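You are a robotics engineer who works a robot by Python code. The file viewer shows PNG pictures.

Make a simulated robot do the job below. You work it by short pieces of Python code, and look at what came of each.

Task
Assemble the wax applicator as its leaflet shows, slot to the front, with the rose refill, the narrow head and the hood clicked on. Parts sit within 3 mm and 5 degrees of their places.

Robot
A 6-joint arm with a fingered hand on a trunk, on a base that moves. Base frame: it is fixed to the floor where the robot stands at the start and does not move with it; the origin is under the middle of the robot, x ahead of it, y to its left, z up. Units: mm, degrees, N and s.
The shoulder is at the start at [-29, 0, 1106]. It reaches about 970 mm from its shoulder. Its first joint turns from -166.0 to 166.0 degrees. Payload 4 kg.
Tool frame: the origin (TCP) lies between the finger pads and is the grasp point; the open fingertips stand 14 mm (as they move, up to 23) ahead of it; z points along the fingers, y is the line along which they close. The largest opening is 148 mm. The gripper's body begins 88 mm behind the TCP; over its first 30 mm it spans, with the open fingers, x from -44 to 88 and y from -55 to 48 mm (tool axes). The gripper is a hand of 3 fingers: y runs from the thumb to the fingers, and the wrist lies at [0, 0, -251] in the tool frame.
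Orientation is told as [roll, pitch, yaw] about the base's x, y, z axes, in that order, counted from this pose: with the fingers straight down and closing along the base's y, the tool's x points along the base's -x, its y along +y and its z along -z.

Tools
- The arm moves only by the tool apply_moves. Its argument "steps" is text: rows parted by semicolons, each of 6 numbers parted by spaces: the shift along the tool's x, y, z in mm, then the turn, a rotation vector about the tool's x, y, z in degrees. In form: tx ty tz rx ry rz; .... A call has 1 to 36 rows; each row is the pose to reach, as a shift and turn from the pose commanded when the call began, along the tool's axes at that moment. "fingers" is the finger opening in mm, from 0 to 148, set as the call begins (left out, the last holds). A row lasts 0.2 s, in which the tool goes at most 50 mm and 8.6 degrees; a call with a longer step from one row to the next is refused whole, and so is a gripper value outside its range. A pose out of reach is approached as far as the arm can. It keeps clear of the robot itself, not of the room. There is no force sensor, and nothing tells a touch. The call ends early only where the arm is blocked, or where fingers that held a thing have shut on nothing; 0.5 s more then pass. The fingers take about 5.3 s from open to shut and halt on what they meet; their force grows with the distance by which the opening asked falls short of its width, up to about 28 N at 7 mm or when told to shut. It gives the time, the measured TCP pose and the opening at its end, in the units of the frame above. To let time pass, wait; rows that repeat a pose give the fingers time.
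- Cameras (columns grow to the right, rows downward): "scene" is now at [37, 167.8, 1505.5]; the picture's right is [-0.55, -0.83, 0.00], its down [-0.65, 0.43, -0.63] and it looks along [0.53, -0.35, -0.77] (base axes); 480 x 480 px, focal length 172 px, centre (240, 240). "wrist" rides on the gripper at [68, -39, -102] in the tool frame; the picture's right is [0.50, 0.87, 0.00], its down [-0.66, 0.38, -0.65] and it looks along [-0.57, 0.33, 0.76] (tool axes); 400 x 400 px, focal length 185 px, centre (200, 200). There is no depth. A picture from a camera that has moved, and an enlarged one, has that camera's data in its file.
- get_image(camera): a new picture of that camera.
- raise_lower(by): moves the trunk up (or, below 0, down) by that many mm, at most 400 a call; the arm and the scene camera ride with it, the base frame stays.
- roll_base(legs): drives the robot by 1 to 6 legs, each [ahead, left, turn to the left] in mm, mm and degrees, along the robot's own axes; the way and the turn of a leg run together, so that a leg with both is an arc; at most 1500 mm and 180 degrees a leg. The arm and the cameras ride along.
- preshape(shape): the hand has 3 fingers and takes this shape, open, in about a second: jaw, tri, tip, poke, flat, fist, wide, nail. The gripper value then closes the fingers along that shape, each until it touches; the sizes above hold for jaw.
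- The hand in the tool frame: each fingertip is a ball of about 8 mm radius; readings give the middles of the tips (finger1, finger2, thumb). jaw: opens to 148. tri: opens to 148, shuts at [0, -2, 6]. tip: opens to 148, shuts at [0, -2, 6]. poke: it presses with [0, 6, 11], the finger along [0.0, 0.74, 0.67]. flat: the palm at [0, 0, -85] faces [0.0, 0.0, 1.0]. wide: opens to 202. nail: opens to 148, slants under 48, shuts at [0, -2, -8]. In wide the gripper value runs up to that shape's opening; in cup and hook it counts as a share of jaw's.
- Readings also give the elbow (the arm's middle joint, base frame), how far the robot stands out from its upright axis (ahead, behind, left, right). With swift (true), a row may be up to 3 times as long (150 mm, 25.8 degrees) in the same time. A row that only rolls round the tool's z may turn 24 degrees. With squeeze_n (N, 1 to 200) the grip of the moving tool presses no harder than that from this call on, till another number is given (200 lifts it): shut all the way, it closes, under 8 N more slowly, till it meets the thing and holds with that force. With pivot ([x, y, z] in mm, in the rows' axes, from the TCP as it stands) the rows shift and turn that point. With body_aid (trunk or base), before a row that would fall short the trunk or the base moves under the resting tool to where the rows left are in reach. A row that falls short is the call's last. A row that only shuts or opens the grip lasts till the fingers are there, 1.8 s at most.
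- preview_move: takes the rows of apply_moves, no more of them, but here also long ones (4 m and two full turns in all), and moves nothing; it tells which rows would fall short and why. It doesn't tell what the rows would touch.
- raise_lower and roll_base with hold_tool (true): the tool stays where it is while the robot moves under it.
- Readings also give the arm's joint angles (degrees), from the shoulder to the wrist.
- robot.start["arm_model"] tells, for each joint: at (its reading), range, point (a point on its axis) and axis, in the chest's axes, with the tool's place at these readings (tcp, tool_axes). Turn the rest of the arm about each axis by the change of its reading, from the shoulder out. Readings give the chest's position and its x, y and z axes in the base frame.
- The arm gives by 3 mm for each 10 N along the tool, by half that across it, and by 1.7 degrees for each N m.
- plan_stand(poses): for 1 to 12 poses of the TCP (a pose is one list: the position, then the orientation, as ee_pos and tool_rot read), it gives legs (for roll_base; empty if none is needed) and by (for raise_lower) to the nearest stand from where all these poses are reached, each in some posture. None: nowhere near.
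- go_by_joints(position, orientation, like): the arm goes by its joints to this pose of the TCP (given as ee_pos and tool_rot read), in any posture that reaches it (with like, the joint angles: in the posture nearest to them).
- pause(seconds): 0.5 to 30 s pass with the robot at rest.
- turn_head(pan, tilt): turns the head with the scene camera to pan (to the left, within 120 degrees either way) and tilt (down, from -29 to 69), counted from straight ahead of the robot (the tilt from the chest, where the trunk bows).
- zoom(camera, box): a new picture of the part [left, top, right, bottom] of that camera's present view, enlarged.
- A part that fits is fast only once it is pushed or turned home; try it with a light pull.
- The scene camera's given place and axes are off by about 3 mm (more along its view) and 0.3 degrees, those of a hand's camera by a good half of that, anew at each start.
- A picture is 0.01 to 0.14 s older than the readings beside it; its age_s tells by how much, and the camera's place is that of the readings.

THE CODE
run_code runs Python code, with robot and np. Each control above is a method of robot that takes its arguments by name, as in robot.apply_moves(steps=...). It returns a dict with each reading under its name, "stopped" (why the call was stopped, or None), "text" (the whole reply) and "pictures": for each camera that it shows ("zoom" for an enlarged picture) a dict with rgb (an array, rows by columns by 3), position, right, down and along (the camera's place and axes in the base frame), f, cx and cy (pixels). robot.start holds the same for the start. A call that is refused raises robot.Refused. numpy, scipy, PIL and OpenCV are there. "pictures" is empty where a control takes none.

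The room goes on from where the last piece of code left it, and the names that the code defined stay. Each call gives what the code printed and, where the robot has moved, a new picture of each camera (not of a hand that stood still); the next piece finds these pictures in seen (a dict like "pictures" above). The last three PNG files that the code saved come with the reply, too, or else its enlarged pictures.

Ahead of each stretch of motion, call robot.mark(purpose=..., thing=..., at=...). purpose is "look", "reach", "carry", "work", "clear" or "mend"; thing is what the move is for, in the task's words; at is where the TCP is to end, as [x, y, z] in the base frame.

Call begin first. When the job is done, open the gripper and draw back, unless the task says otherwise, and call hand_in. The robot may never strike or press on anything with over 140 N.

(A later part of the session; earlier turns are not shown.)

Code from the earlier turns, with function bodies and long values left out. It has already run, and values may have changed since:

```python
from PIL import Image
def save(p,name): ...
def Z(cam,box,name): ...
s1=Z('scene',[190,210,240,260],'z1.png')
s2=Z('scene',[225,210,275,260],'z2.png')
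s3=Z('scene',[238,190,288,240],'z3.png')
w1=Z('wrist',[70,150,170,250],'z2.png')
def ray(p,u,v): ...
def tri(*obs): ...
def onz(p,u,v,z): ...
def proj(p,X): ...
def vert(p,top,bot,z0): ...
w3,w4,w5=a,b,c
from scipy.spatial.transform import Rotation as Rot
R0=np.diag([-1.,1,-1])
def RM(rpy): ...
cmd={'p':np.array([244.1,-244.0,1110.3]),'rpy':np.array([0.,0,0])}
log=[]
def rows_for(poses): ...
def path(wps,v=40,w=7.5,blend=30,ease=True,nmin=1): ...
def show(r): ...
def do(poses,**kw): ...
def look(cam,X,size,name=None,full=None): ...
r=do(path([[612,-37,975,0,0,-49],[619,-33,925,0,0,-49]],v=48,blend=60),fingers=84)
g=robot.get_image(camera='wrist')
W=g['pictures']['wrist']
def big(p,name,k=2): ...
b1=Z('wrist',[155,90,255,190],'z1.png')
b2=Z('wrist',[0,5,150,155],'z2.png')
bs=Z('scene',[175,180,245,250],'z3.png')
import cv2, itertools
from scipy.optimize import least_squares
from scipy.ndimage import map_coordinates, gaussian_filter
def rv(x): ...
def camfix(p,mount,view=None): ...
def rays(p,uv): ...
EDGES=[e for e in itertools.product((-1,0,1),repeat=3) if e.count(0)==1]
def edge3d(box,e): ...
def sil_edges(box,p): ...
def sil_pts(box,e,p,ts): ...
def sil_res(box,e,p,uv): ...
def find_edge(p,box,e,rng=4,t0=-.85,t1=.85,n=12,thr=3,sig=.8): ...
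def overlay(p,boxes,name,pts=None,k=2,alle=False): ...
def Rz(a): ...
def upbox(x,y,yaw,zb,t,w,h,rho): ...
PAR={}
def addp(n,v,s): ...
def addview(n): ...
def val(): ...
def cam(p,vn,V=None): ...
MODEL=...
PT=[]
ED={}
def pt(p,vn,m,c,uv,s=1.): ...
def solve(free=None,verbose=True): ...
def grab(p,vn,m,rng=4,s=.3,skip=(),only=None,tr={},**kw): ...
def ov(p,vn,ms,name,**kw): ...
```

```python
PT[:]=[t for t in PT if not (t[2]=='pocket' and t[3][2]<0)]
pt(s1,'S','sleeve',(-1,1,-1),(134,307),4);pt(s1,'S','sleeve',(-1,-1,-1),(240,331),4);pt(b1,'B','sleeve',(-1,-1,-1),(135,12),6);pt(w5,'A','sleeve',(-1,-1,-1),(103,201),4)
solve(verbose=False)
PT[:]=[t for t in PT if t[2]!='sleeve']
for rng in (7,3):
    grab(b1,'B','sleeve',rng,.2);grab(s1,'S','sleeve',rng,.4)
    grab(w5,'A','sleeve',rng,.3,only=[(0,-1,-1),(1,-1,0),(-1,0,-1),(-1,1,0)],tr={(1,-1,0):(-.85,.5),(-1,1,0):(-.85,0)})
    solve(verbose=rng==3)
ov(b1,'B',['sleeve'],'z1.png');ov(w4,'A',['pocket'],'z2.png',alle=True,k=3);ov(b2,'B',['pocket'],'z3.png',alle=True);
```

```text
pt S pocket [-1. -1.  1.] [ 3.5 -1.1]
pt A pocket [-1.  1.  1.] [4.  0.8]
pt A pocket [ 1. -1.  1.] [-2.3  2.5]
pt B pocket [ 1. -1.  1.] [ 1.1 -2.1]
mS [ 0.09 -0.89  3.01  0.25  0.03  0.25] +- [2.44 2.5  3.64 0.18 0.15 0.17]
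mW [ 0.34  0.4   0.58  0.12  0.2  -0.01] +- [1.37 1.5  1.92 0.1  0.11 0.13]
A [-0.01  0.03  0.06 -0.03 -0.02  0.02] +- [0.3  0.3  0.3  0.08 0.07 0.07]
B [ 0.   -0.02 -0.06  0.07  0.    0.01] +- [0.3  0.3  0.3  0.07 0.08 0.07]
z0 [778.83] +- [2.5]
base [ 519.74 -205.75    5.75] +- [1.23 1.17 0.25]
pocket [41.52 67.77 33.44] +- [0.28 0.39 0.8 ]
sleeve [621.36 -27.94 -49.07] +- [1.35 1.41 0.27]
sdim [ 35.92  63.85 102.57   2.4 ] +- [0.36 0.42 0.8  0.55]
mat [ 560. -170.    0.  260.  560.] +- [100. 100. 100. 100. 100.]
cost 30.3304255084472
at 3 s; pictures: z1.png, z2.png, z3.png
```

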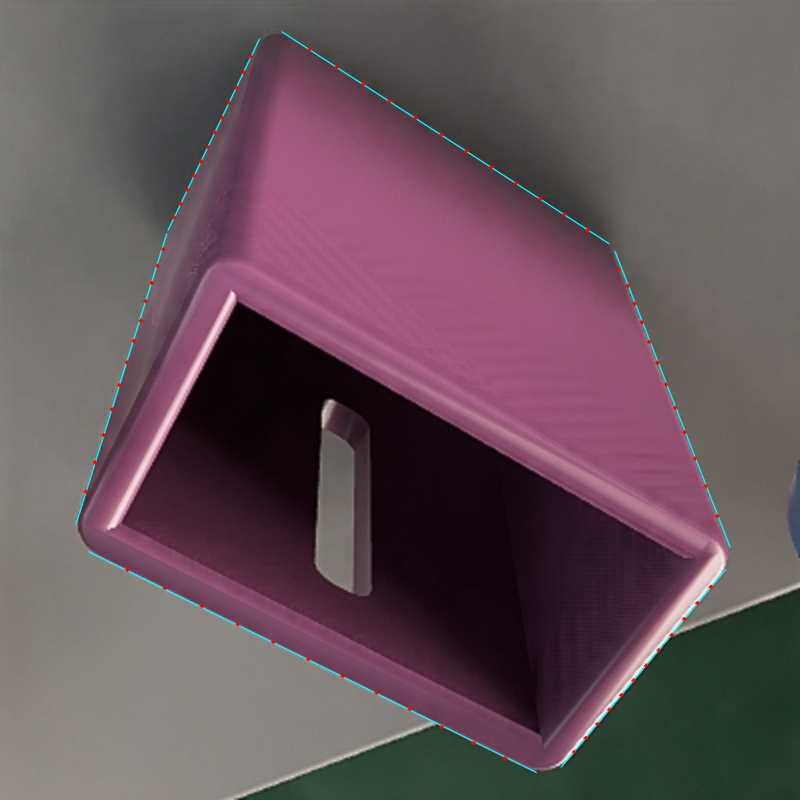

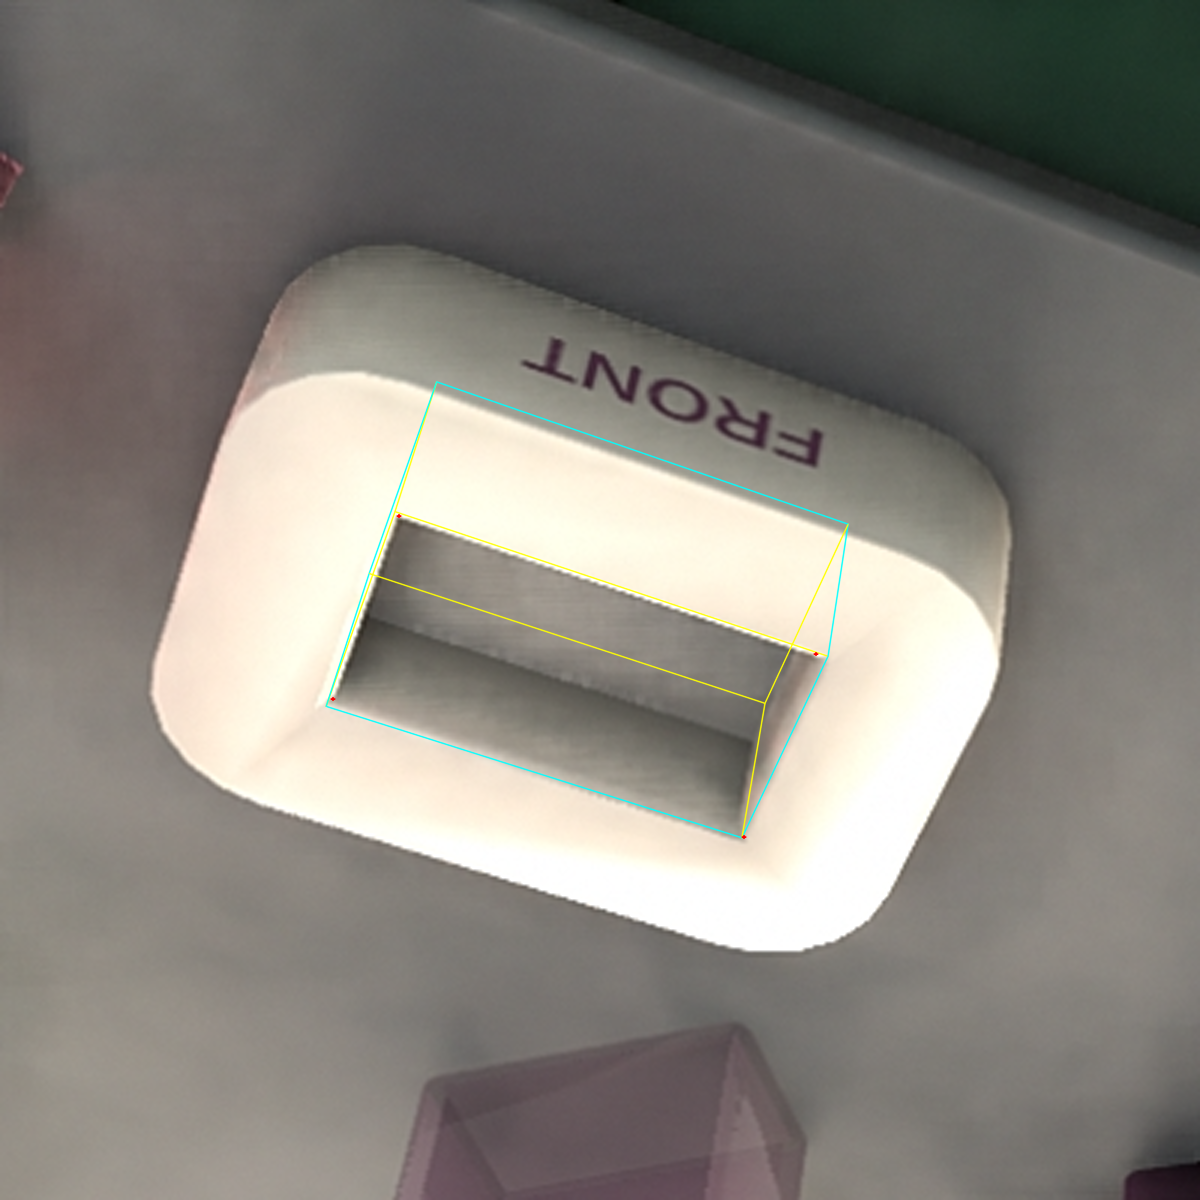

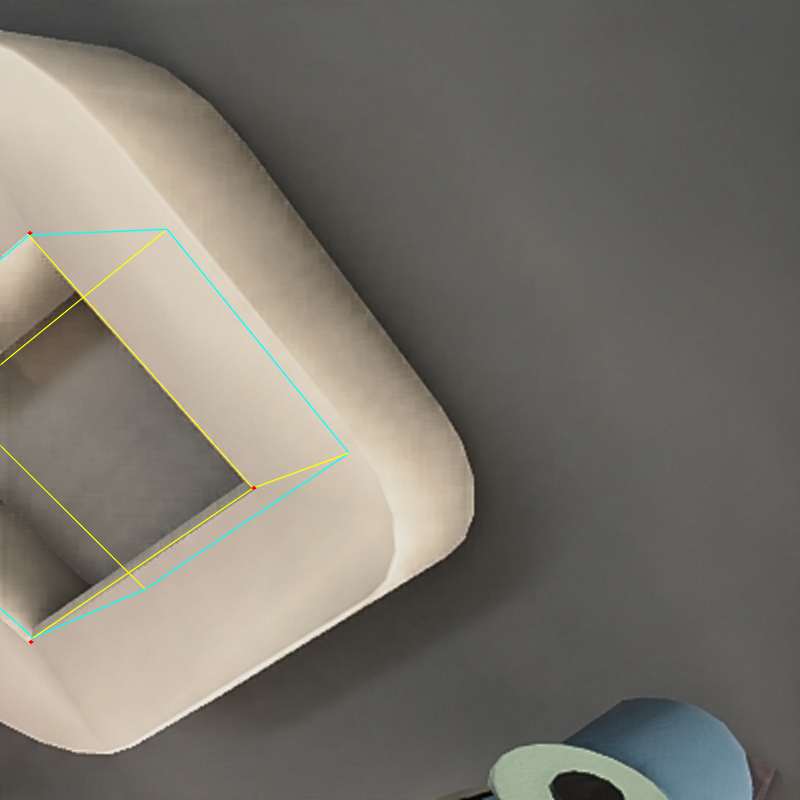

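```python
PT[:]=[]
del PAR['pocket']
addp('bdim',[82,110,30],10);addp('pk',[38,66,8,2,2],[5,5,10,1,1])
MODEL['base']=lambda V:upbox(*V['base'],V['z0'][0],*V['bdim'],0.5)
MODEL['pocket']=lambda V:upbox(*V['base'],V['z0'][0]+V['pk'][2],V['pk'][0],V['pk'][1],V['bdim'][2]-V['pk'][2]-V['pk'][4],0)
MODEL['rim']=lambda V:upbox(*V['base'],V['z0'][0],V['pk'][0]+2*V['pk'][3],V['pk'][1]+2*V['pk'][3],V['bdim'][2],0)
for c,uv in [((1,1,1),(248,278)),((1,-1,1),(111.5,232)),((1,1,-1),(251.5,246.5))]: pt(w4,'A','pocket',c,uv,1.5)
for c,uv in [((-1,1,1),(15,116.5)),((1,1,1),(127,244)),((1,-1,1),(15.5,321))]: pt(b2,'B','rim',c,uv,.8)
pt(b2,'B','pocket',(1,-1,1),(17,314.5),1)
for c,uv in [((-1,1,1),(201,290)),((1,1,1),(150,246)),((1,-1,1),(245,186)),((-1,-1,1),(292,232))]: pt(s2,'S','rim',c,uv,3)
solve()
V=val();print([onz(cam(z_,'A'),*q,V['z0'][0]) for z_,q in [(w5,(195,367))]])
S0=robot.start['pictures']['scene']
print([onz(cam(S0,'S'),180+q[0]/4,180+q[1]/4,V['z0'][0]) for q in [(11,247),(137,402),(457,177),(318,80)]])
ov(s2,'S',['base','pocket','rim'],'z1.png',alle=True);ov(w4,'A',['base','pocket','rim'],'z2.png',alle=True);ov(b2,'B',['base','pocket','rim'],'z3.png',alle=True);
```

```text
mS [ 0.07 -1.42  1.11  0.19  0.04  0.09] +- [2.44 2.51 3.83 0.18 0.16 0.19]
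mW [ 1.05 -0.08  0.43  0.13  0.13 -0.02] +- [1.4  1.5  1.94 0.11 0.11 0.13]
A [-0.03  0.01 -0.04 -0.02  0.03  0.02] +- [0.3  0.3  0.3  0.08 0.07 0.07]
B [ 0.03 -0.    0.03  0.02 -0.02  0.  ] +- [0.3  0.3  0.3  0.07 0.08 0.07]
z0 [777.25] +- [2.55]
base [ 519.51 -205.78    5.8 ] +- [1.27 1.26 0.29]
sleeve [621.55 -27.63 -49.05] +- [1.37 1.44 0.27]
sdim [ 35.95  64.27 103.27   2.42] +- [0.36 0.42 0.82 0.55]
mat [ 560. -170.    0.  260.  560.] +- [100. 100. 100. 100. 100.]
bdim [ 82.   110.    35.27] +- [10.   10.    0.91]
pk [38.68 66.53 11.32  1.53  1.84] +- [0.67 0.6  1.37 0.3  0.49]
cost 11.343631692688085
[array([697.2, 102. , 777.3])]
[array([700.6, 101.4, 777.3]), array([402.5,  67.2, 777.3]), array([ 460. , -501. ,  777.3]), array([ 757.8, -471.1,  777.3])]
at 3 s; pictures: z1.png, z2.png, z3.png
```

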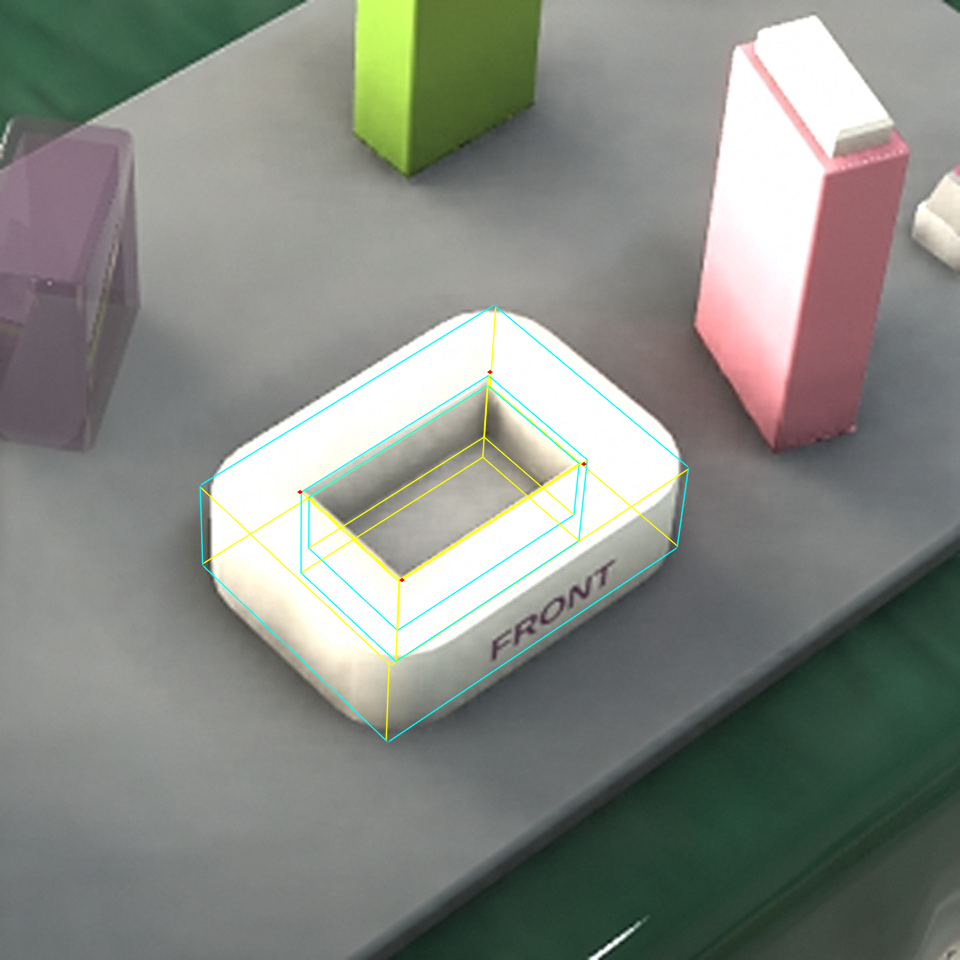

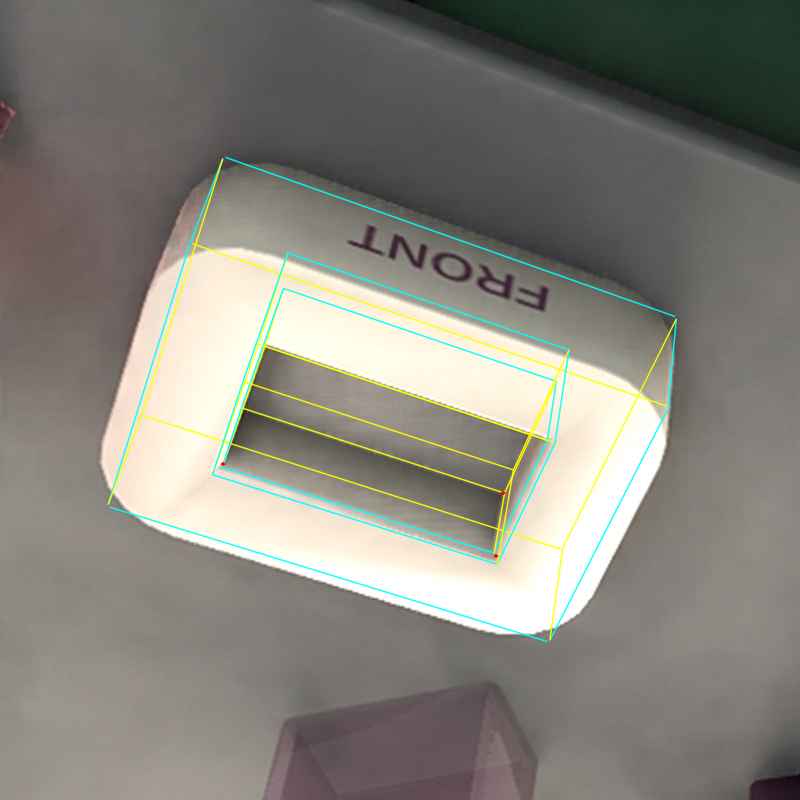

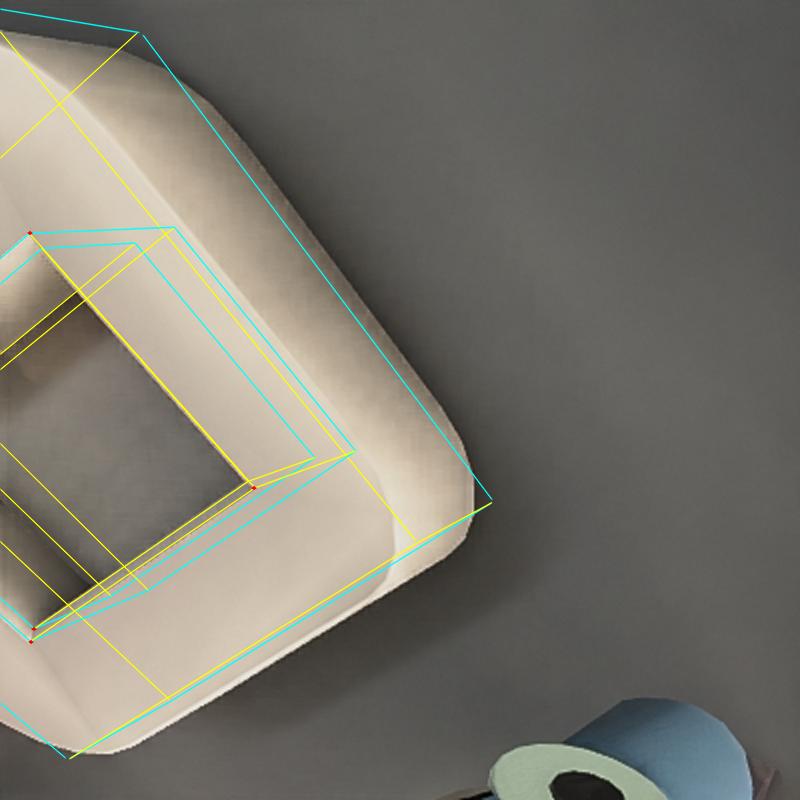

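```python
PAR['bdim'][0][:]=[85,114,32];PAR['z0'][0][:]=780.5;PAR['sdim'][0][2]=100;PAR['pk'][0][2]=8
addp('mat',[579,-201,5.8,300,572],100)
MODEL['mat']=lambda V:upbox(*V['mat'][:3],V['z0'][0]-6,V['mat'][3],V['mat'][4],6,1)
def hor(p,vn,m): return [e for e in sil_edges(MODEL[m](val()),cam(p,vn)) if e[2]!=0]
half={e:(-.45,.45) for e in EDGES}
for rng in (8,3):
    grab(s2,'S','base',rng,.5,only=hor(s2,'S','base'),tr=half)
    grab(w4,'A','base',rng,.3,only=hor(w4,'A','base'),tr=half)
    grab(b2,'B','base',rng,.25,only=[(0,1,-1),(1,0,-1)],tr=half)
    solve(verbose=False)
grab(b2,'B','rim',2,.25,only=[(0,1,1),(1,0,1)])
addp('rose',[517,-328,-101],20);addp('rdim',[25,54,112,1],[5,5,10,.5])
MODEL['rose']=lambda V:upbox(*V['rose'],V['z0'][0],*V['rdim'])
for c,uv in [((-1,-1,1),(289,279)),((1,-1,1),(329,265)),((-1,1,1),(243,216)),((-1,-1,-1),(265,416)),((1,-1,-1),(303,405)),((-1,1,-1),(223,355))]: pt(s3,'S','rose',c,uv,4)
for c,uv in [((-1,-1,-1),(245,77)),((1,-1,-1),(208,54)),((1,1,1),(102,211))]: pt(w1,'A','rose',c,uv,2)
solve(verbose=False)
PT[:]=[t for t in PT if t[2]!='rose']
grab(s3,'S','rose',4,.4,only=[e for e in sil_edges(MODEL['rose'](val()),cam(s3,'S')) if e[2]!=1])
grab(w1,'A','rose',3,.3,only=[e for e in sil_edges(MODEL['rose'](val()),cam(w1,'A')) if e!=(0,1,1)])
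solve()
ov(s3,'S',['rose'],'z1.png',alle=True);ov(w1,'A',['rose','base'],'z2.png');ov(b2,'B',['base','pocket','rim'],'z3.png',alle=True);
```

```text
pt A pocket [1. 1. 1.] [-1.6 -2.6]
mS [-0.4  -1.41  3.21  0.2   0.04  0.29] +- [2.32 2.39 2.94 0.16 0.14 0.12]
mW [ 0.67 -0.27 -0.4   0.04  0.21  0.01] +- [1.34 1.47 1.87 0.09 0.11 0.12]
A [-0.02  0.01 -0.01  0.    0.    0.03] +- [0.3  0.3  0.29 0.07 0.07 0.06]
B [ 0.01  0.    0.01  0.03 -0.   -0.01] +- [0.3  0.3  0.29 0.07 0.07 0.06]
z0 [779.87] +- [2.18]
base [ 519.28 -205.59    5.79] +- [1.15 1.03 0.21]
sleeve [620.62 -27.43 -49.03] +- [1.3  1.36 0.27]
sdim [ 35.72  63.66 101.97   1.98] +- [0.34 0.32 0.57 0.48]
mat [ 579.  -201.     5.8  300.   572. ] +- [100. 100. 100. 100. 100.]
bdim [ 90.18 119.79  33.18] +- [0.38 0.37 0.38]
pk [38.96 66.25 10.33  1.4   1.55] +- [0.58 0.55 1.21 0.27 0.44]
rose [ 518.96 -327.23 -102.63] +- [1.17 0.88 0.34]
rdim [ 27.22  53.73 110.36   1.12] +- [0.3  0.8  2.19 0.47]
cost 32.033372083284505
at 3 s; pictures: z1.png, z2.png, z3.png
```

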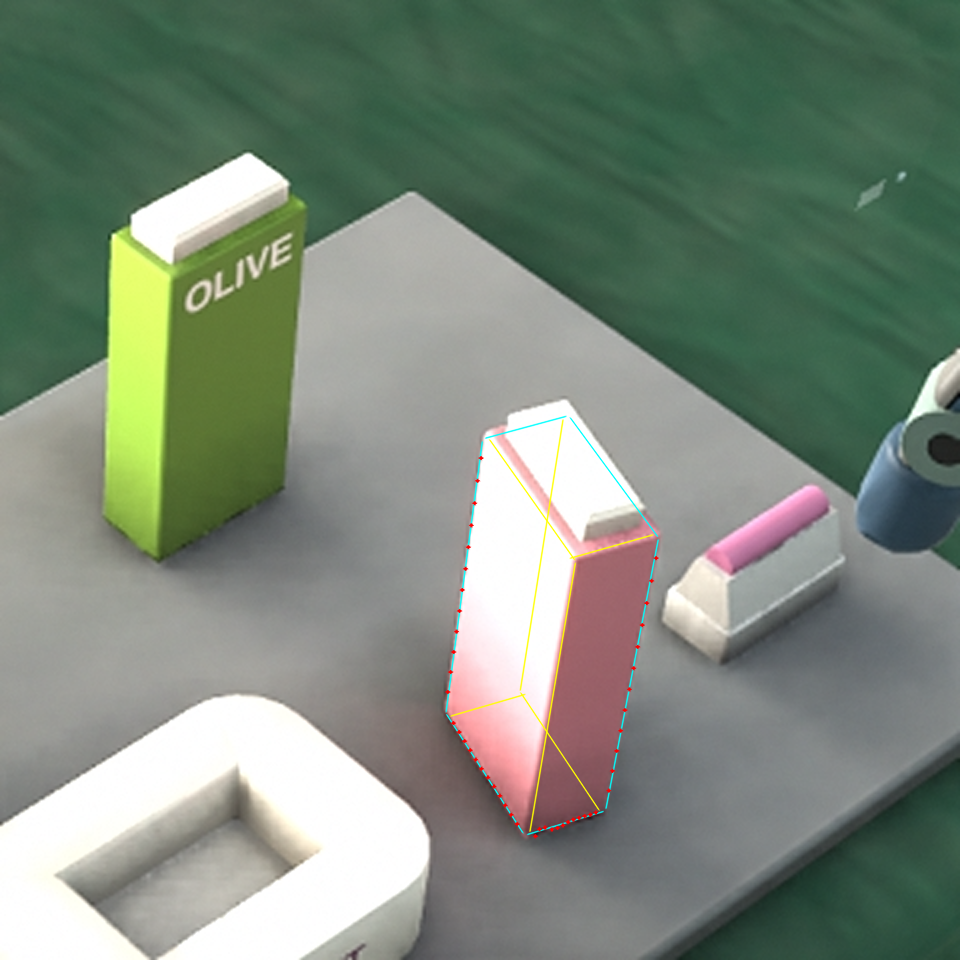

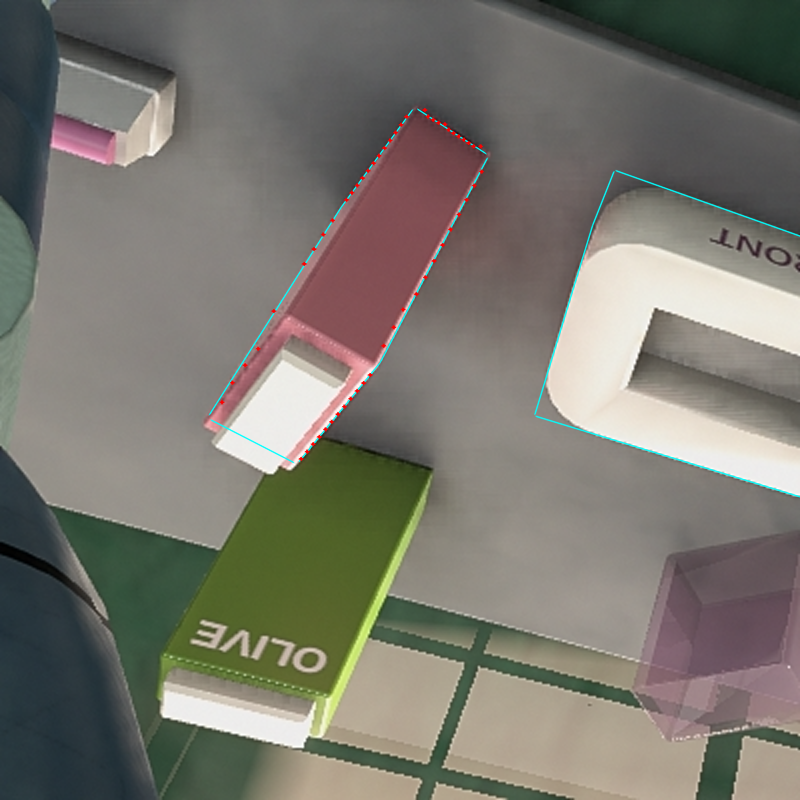

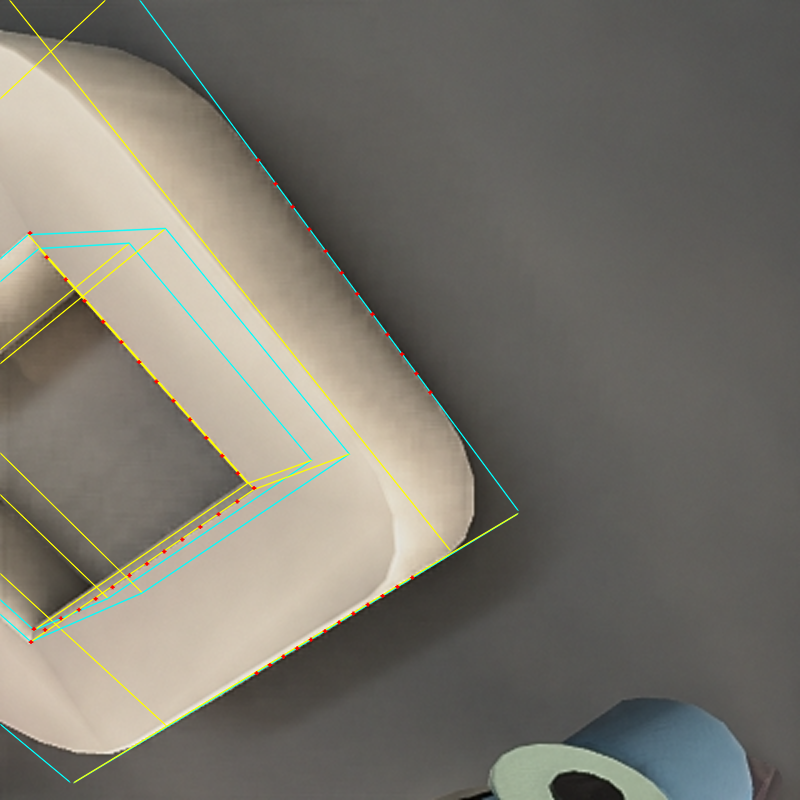

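```python
def ydir(a): return np.array([-np.sin(np.radians(a)),np.cos(np.radians(a)),0])
def xdir(a): return np.array([np.cos(np.radians(a)),np.sin(np.radians(a)),0])
V=val();bx=MODEL['sleeve'](V);o,d=ray(cam(b1,'B'),172,297);n=bx[1][:,0];t=((bx[0]+n*14.3-o)@n)/(d@n);print('slot top',o+t*d)
robot.mark(purpose='reach',thing='sleeve of the wax applicator',at=[613,-34,875])
r=do(path([[613.1,-33.6,875.5,0,0,-49]],v=20),fingers=58)
W=robot.get_image(camera='wrist')['pictures']['wrist']
c1=look('wrist',[620,-27,862],110,full=W);addview('C')
ov(c1,'C',['sleeve'],'z1.png');
```

```text
slot top [630.35217135 -37.91543194 868.42486735]
{'stopped': None, 'clock': 4.4, 'ee_pos': [614.6, -33.6, 875.3], 'tool_rot': [-0.3, -0.1, -48.9], 'opening': 57.5, 'fingertips': [[31.5, 17.9, 6.1], [-31.4, 19.4, 6.4], [0.7, -37.8, 5.4]], 'joint angles': [2.9, 47.9, 0.0, 66.2, 0.3, 57.4, -44.1], 'chest position': [-60.0, -0.2, 1111.0]}
cmd [613.1 -33.6 875.5] [  0.   0. -49.]
at 4 s; pictures: scene, wrist, z1.png
```

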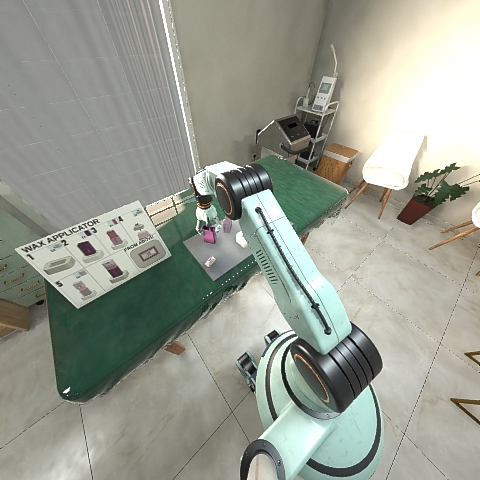

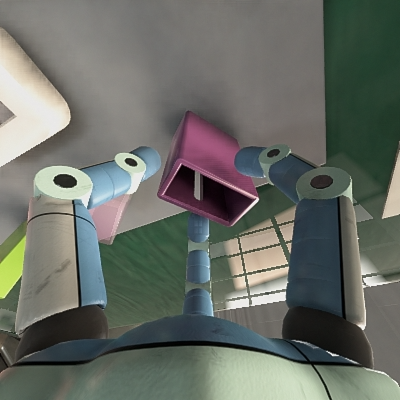

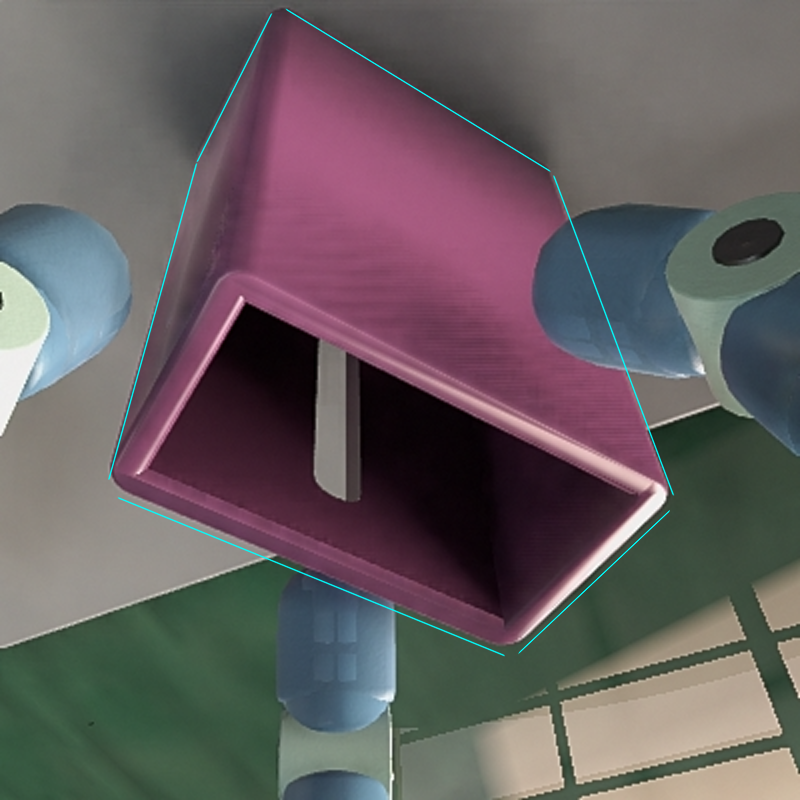

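```python
for n in 'ABC': PAR[n][2][:]=[.5,.5,.5,.1,.1,.1]
def addview(n): addp(n,np.zeros(6),[.5,.5,.5,.1,.1,.1])
for rng in (9,3):
    grab(c1,'C','sleeve',rng,.15,tr={(-1,1,0):(.55,.95),(1,0,1):(-.9,-.15)})
    solve(verbose=rng==3)
ov(c1,'C',['sleeve'],'z1.png');
def intool(b,r,vn):
    V=val();Rt=rv(V[vn][3:])@RM(r['tool_rot']);pt_=np.array(r['ee_pos'])+V[vn][:3]
    return Rt.T@(b[0]-pt_),Rot.from_matrix(Rt.T@b[1]@R0).as_rotvec(degrees=True)
print(intool(MODEL['sleeve'](val()),r,'C'))
for rr,p in ((robot.start,w1),(log[0][2],b1),(r,c1)):
    Rt=RM(rr['tool_rot']);print(np.round(Rt.T@(p['position']-rr['ee_pos']),2),np.round(Rt.T@p['right'],4),np.round(Rt.T@p['along'],4))
```

```text
pt A pocket [1. 1. 1.] [-1.6 -2.7]
mS [-0.62 -0.83  2.2   0.19  0.05  0.29] +- [2.31 2.38 2.91 0.16 0.14 0.12]
mW [ 1.09 -0.42 -0.79  0.04  0.22  0.01] +- [1.34 1.47 1.88 0.09 0.1  0.12]
A [-0.12 -0.04 -0.11 -0.01  0.03  0.02] +- [0.49 0.49 0.47 0.09 0.08 0.07]
B [-0.02 -0.05 -0.49  0.04 -0.   -0.01] +- [0.4  0.39 0.38 0.08 0.08 0.07]
z0 [779.] +- [2.17]
base [ 519.02 -205.4     5.81] +- [1.22 1.06 0.21]
sleeve [620.57 -26.94 -49.13] +- [1.36 1.36 0.23]
sdim [ 35.82  63.89 102.16   2.16] +- [0.31 0.3  0.54 0.47]
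mat [ 579.  -201.     5.8  300.   572. ] +- [100. 100. 100. 100. 100.]
bdim [ 90.23 119.93  33.37] +- [0.38 0.37 0.38]
pk [38.95 66.33 10.49  1.43  1.57] +- [0.58 0.55 1.22 0.27 0.44]
rose [ 518.77 -327.24 -102.65] +- [1.25 0.95 0.35]
rdim [ 27.27  53.83 110.68   1.13] +- [0.3  0.8  2.2  0.47]
C [ 0.11  0.09  0.61  0.   -0.03  0.03] +- [0.4  0.39 0.38 0.08 0.08 0.09]
cost 37.74958033152194
(array([ 1.18807063,  8.95690336, 45.7786586 ]), array([-0.27650552,  0.11867645,  0.26187388]))
[  67.84  -38.1  -101.45] [0.4976 0.8674 0.001 ] [-0.5682  0.3252  0.756 ]
[  67.91  -38.45 -101.65] [ 0.4991  0.8664 -0.0014] [-0.5677  0.3283  0.755 ]
[  68.77  -39.26 -102.12] [ 0.5005  0.8658 -0.0014] [-0.5664  0.3287  0.7558]
at 4 s; pictures: z1.png
```

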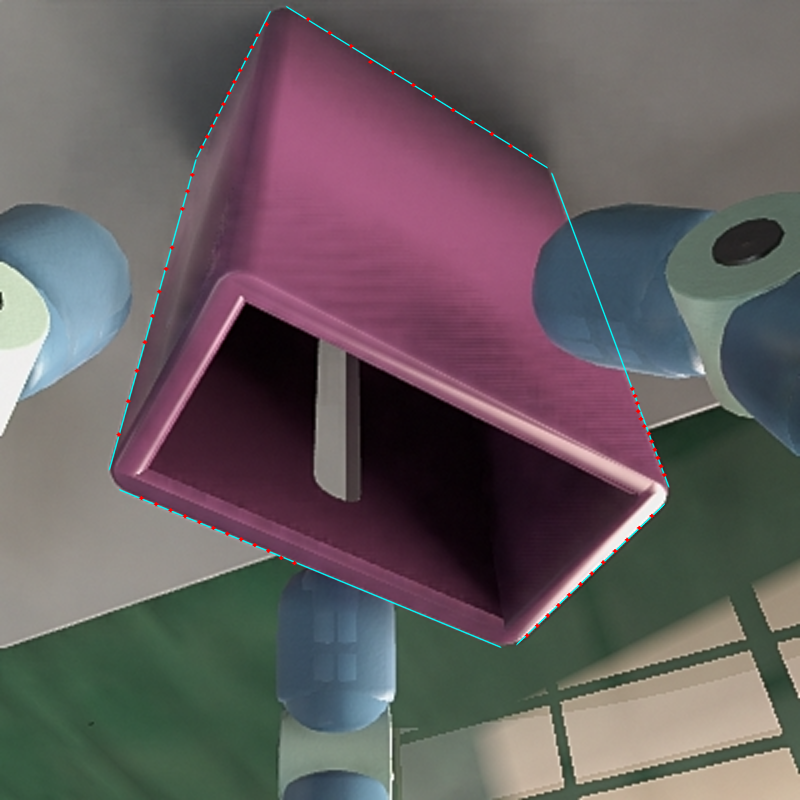

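```python
def here(): return np.r_[cmd['p'],cmd['rpy']]
r=do([here()],fingers=0,squeeze_n=14)
W=robot.get_image(camera='wrist')['pictures']['wrist']
d1=look('wrist',[620,-27,862],110,full=W);addview('D')
ov(d1,'C',['sleeve'],'z1.png');print(d1['position'],c1['position'])
```

```text
{'stopped': None, 'clock': 5.9, 'ee_pos': [614.6, -33.8, 875.2], 'tool_rot': [-0.3, -0.1, -48.9], 'opening': 40.4, 'fingertips': [[24.1, 12.8, 4.8], [-23.5, 12.6, 5.4], [-0.2, -24.6, 5.2]], 'joint angles': [2.9, 47.9, 0.0, 66.2, 0.2, 57.4, -44.0], 'chest position': [-59.9, -0.2, 1111.0]}
cmd [613.1 -33.6 875.5] [  0.   0. -49.]
[540.1  -7.3 977.4] [540.1  -7.1 977.5]
at 6 s; pictures: scene, wrist, z1.png
```

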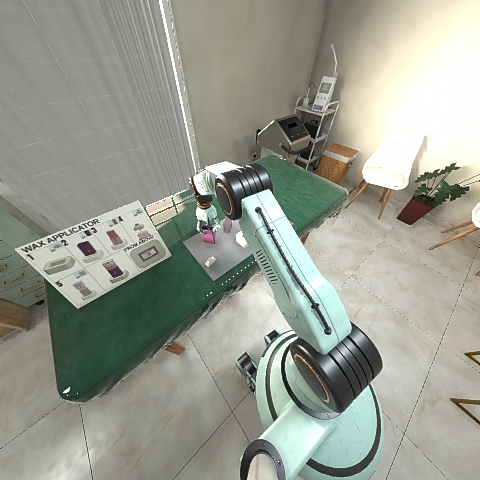

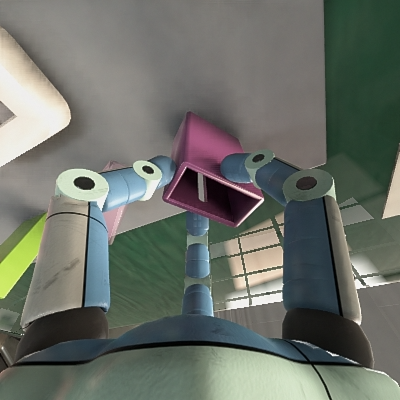

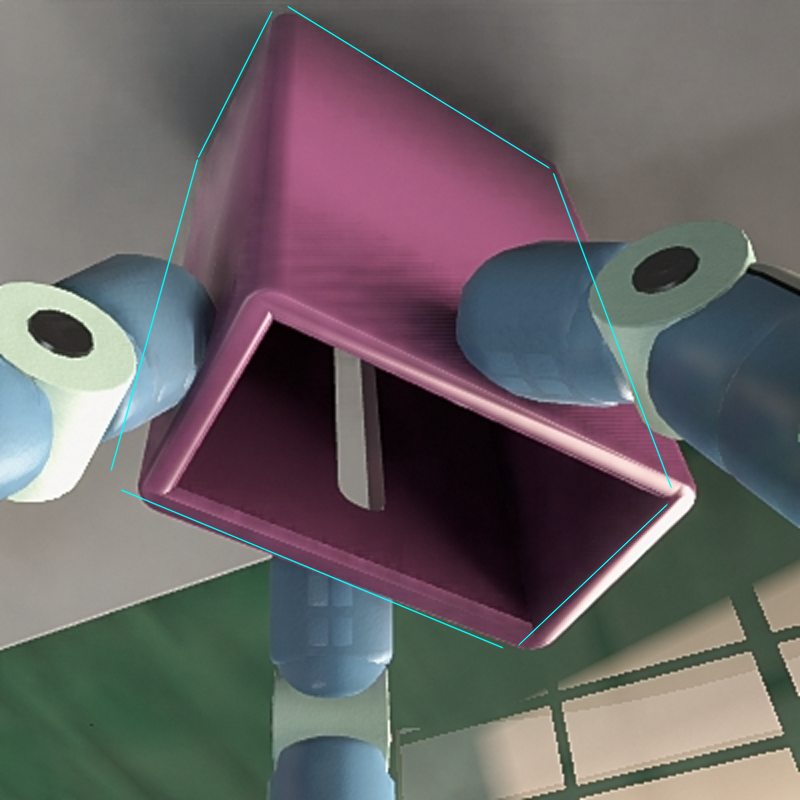

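```python
def freebox(name,dim,init):
    c,R=init[0],init[1];addp(name,np.r_[c,Rot.from_matrix(R).as_euler('xyz',degrees=True)],30)
    MODEL[name]=lambda V:(V[name][:3],Rot.from_euler('xyz',V[name][3:],degrees=True).as_matrix(),V[dim][:3]/2,V[dim][3])
# tool pose from the camera's pose
Cs=[];ts=[]
for rr,p in ((robot.start,w1),(log[0][2],b1),(log[1][2],c1)):
    Rt=RM(rr['tool_rot']);ts.append(Rt.T@(p['position']-rr['ee_pos']));Cs.append(Rt.T@np.stack([p['right'],p['down'],p['along']],1))
U,_,Vt=np.linalg.svd(np.mean(Cs,0));CT=U@Vt;tT=np.array([68,-39.1,-101.8]);print(CT)
def toolpose(p,vn=None):
    q=camfix(p,np.zeros(6),val()[vn] if vn else None);C=np.stack([q['right'],q['down'],q['along']],1);Rt=C@CT.T
    return q['position']-Rt@tT,Rt
def inhand(m,p,vn,pr=True):
    b=MODEL[m](val());t,Rt=toolpose(p,vn);c=Rt.T@(b[0]-t);R=Rt.T@b[1]
    if pr: print('tool',np.round(t,1),np.round(Rot.from_matrix(Rt@R0).as_euler('xyz',degrees=True),2),'| in hand c',np.round(c,2),'rot',np.round(Rot.from_matrix(R@R0).as_rotvec(degrees=True),2),'top',np.round(c+R[:,2]*b[2][2],1),'bottom',np.round(c-R[:,2]*b[2][2],1))
    return c,R
b=MODEL['sleeve'](val());freebox('slD','sdim',(b[0]+ydir(-49)*3,b[1]@rv([-1.5,0,0])))
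for rng in (7,3):
    grab(d1,'D','slD',rng,.15,tr={(-1,1,0):(.75,.98),(1,0,1):(-.9,-.3),(1,-1,0):(-.9,-.3)})
    solve(['slD'],verbose=rng==3)
ov(d1,'D',['slD'],'z1.png');H=inhand('slD',d1,'D')
```

```text
[[ 4.99105020e-01 -6.54932394e-01 -5.67413199e-01]
 [ 8.66541264e-01  3.76735513e-01  3.27378361e-01]
 [-6.45991601e-04 -6.55083134e-01  7.55556530e-01]]
pt A pocket [1. 1. 1.] [-1.6 -2.7]
slD [ 6.2169e+02 -2.5120e+01  8.3008e+02 -1.6200e+00 -1.7000e-01 -4.8060e+01] +- [0.35 0.06 0.47 0.34 0.15 0.22]
cost 36.9282924511911
tool [614.  -33.2 875.5] [ -0.31  -0.07 -48.82] | in hand c [ 1.03 11.36 45.33] rot [ 1.31 -0.12 -0.76] top [ 1.1 12.5 -5.7] bottom [ 0.9 10.2 96.4]
at 6 s; pictures: z1.png
```

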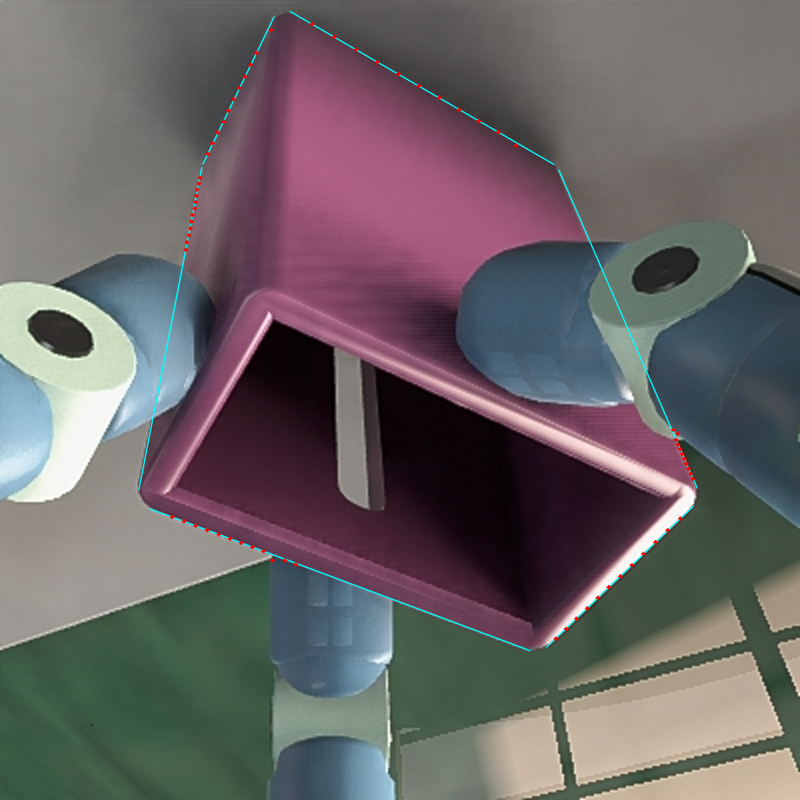

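```python
def tool_for(c,R,H):
    Rt=R@H[1].T;t=np.array(c)-Rt@H[0];e=Rot.from_matrix(Rt@R0).as_euler('xyz',degrees=True)
    if e[2]>90:e[2]-=360
    return np.r_[t,e]
V=val();T=tool_for([V['base'][0],V['base'][1],828+51],Rz(V['base'][2]-180),H);print(T)
robot.mark(purpose='carry',thing='sleeve into the base',at=[float(T[0]),float(T[1]),886])
a=here();a[2]+=100;b_=T.copy();b_[2]=a[2]
r=do(path([a,b_,T],v=35,w=8,blend=45))
W=robot.get_image(camera='wrist')['pictures']['wrist'];e0=W
e1=look('wrist',[519,-205,905],125,full=W);addview('E')
e2=look('wrist',[519,-205,805],150,full=W)
t,Rt=toolpose(e1);freebox('slE','sdim',(t+Rt@H[0],Rt@H[1]))
ov(e1,'E',['slE'],'z1.png');ov(e2,'E',['base','rim'],'z2.png',alle=True);
```

```text
[ 5.16800181e+02 -1.93157230e+02  9.24052012e+02  1.30866253e+00
  1.27761451e-01 -1.74950427e+02]
{'stopped': None, 'clock': 10.5, 'ee_pos': [518.1, -193.9, 922.2], 'tool_rot': [1.2, 0.1, -175.0], 'opening': 39.8, 'fingertips': [[22.7, 13.5, 5.1], [-23.7, 14.8, 6.3], [-0.1, -24.4, 4.7]], 'joint angles': [19.6, 34.5, 0.0, 85.3, 2.3, 51.5, 64.2], 'chest position': [-59.9, -0.2, 1111.0]}
cmd [ 516.8 -193.2  924.1] [ 1.3100e+00  1.3000e-01 -1.7495e+02]
at 11 s; pictures: scene, wrist, z1.png, z2.png
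```

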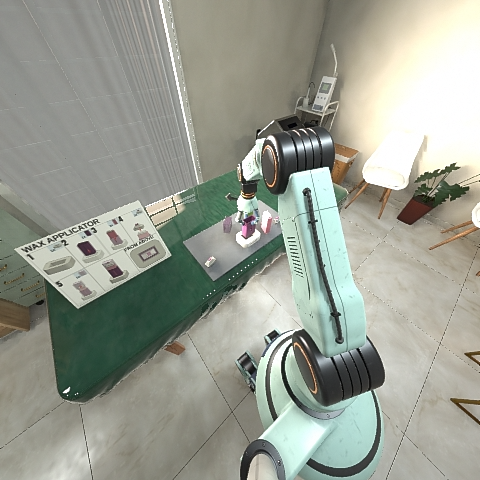

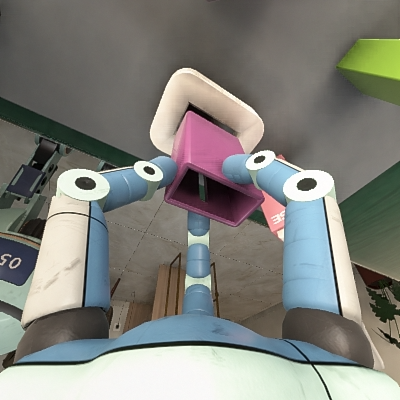

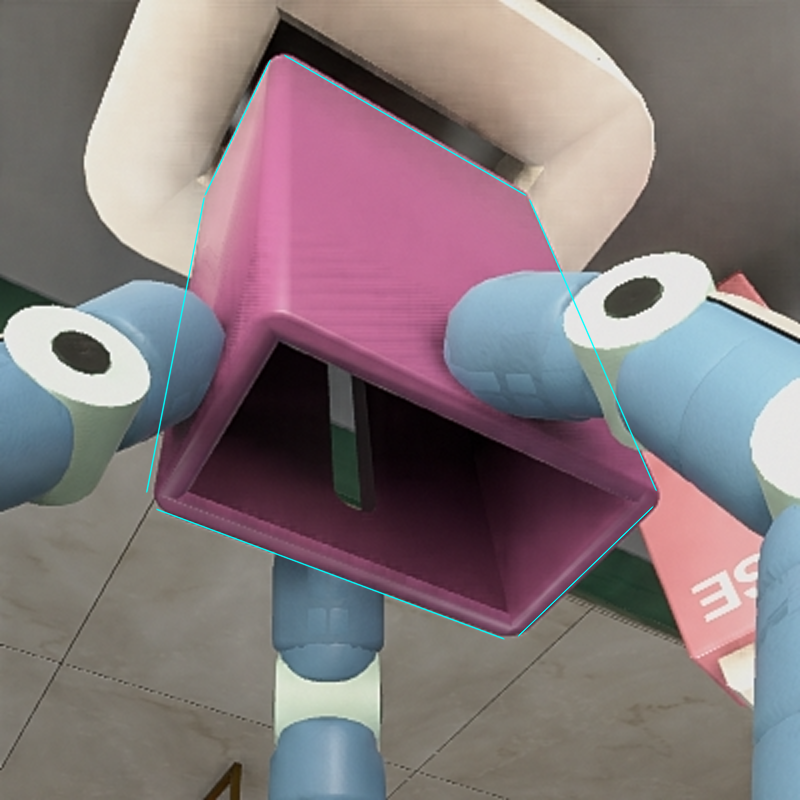

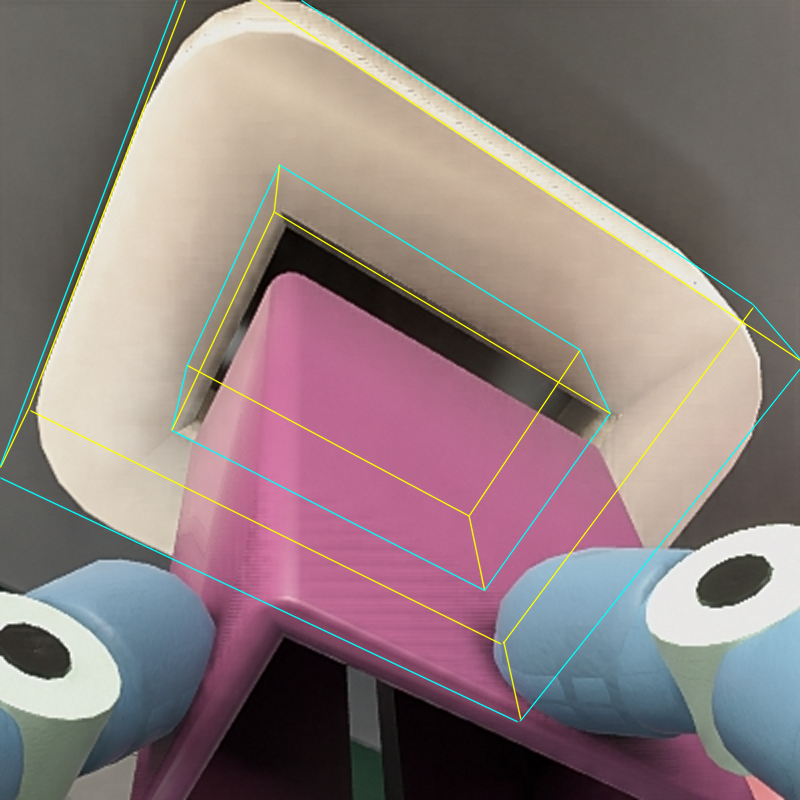

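```python
es=look('scene',[519,-205,860],200)
print(es['position'],es['along'],s2['position'],s2['along'])
for c,uv in [((1,1,1),(140,104)),((-1,1,1),(88.5,215)),((1,-1,1),(309.5,207))]: pt(e2,'E','rim',c,uv,1.2)
solve(verbose=False)
for rng in (5,2):
    grab(e1,'E','slE',rng,.15,tr={(-1,1,0):(-.95,-.3),(1,-1,0):(-.9,-.3)})
    grab(es,'S','slE',max(2,rng-2),.4,only=[(1,-1,0),(-1,1,0),(1,0,-1),(0,-1,-1),(-1,-1,0),(1,1,0)][2:],tr={(-1,-1,0):(-.9,.3),(1,1,0):(-.9,.3)})
    grab(e2,'E','base',rng,.25,only=[(1,0,-1)],tr=half)
    solve(verbose=rng==2)
H=inhand('slE',e1,'E')
ov(e1,'E',['slE'],'z1.png');ov(e2,'E',['base','rim'],'z2.png',alle=True);ov(es,'S',['slE','base'],'z3.png',k=3);
```

```text
[  37.1  167.8 1505.5] [ 0.5276 -0.3498 -0.7741] [  37.   167.8 1505.5] [ 0.5276 -0.3499 -0.7741]
pt A pocket [1. 1. 1.] [-1.5 -2.7]
mS [-0.09 -3.03  3.6   0.06  0.03  0.28] +- [2.07 2.25 2.08 0.15 0.13 0.11]
mW [ 0.58 -0.17  0.48  0.13  0.2   0.05] +- [0.52 1.26 1.49 0.09 0.09 0.11]
A [-0.13 -0.08 -0.02 -0.01  0.    0.03] +- [0.48 0.48 0.47 0.08 0.08 0.07]
B [ 0.06 -0.01 -0.25  0.04 -0.   -0.04] +- [0.4  0.38 0.35 0.08 0.08 0.07]
z0 [778.11] +- [2.05]
base [ 519.41 -205.96    5.79] +- [0.43 0.41 0.18]
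sleeve [621.05 -27.68 -49.18] +- [0.53 0.54 0.2 ]
sdim [ 35.75  63.76 102.63   2.06] +- [0.28 0.25 0.41 0.43]
mat [ 579.  -201.     5.8  300.   572. ] +- [100. 100. 100. 100. 100.]
bdim [ 89.77 119.67  33.78] +- [0.32 0.32 0.34]
pk [38.72 66.32 10.79  1.53  1.69] +- [0.55 0.53 1.2  0.26 0.43]
rose [ 519.32 -327.72 -102.67] +- [0.68 0.49 0.34]
rdim [ 27.25  53.84 111.48   1.18] +- [0.3  0.8  2.24 0.47]
C [ 0.09  0.11  1.    0.01 -0.03  0.04] +- [0.4  0.38 0.35 0.08 0.08 0.09]
D [ 0.  0.  0.  0. -0.  0.] +- [0.5 0.5 0.5 0.1 0.1 0.1]
slD [ 6.2222e+02 -2.5930e+01  8.2899e+02 -1.6100e+00 -2.0000e-01 -4.8120e+01] +- [0.81 0.75 2.07 0.37 0.2  0.29]
E [-0.09  0.03 -0.76  0.02 -0.05  0.01] +- [0.49 0.49 0.41 0.1  0.1  0.1 ]
slE [ 5.1849e+02 -2.0638e+02  8.7596e+02 -1.3600e+00  8.3000e-01 -1.7448e+02] +- [0.45 0.4  1.94 0.24 0.21 0.25]
cost 52.913798864061135
tool [ 517.4 -193.4  923.2] [ 1.1800e+00  1.7000e-01 -1.7487e+02] | in hand c [-0.19 12.09 47.47] rot [ 2.54  0.67 -0.39] top [-0.8 14.4 -3.8] bottom [ 0.4  9.8 98.7]
at 11 s; pictures: z1.png, z2.png, z3.png
```

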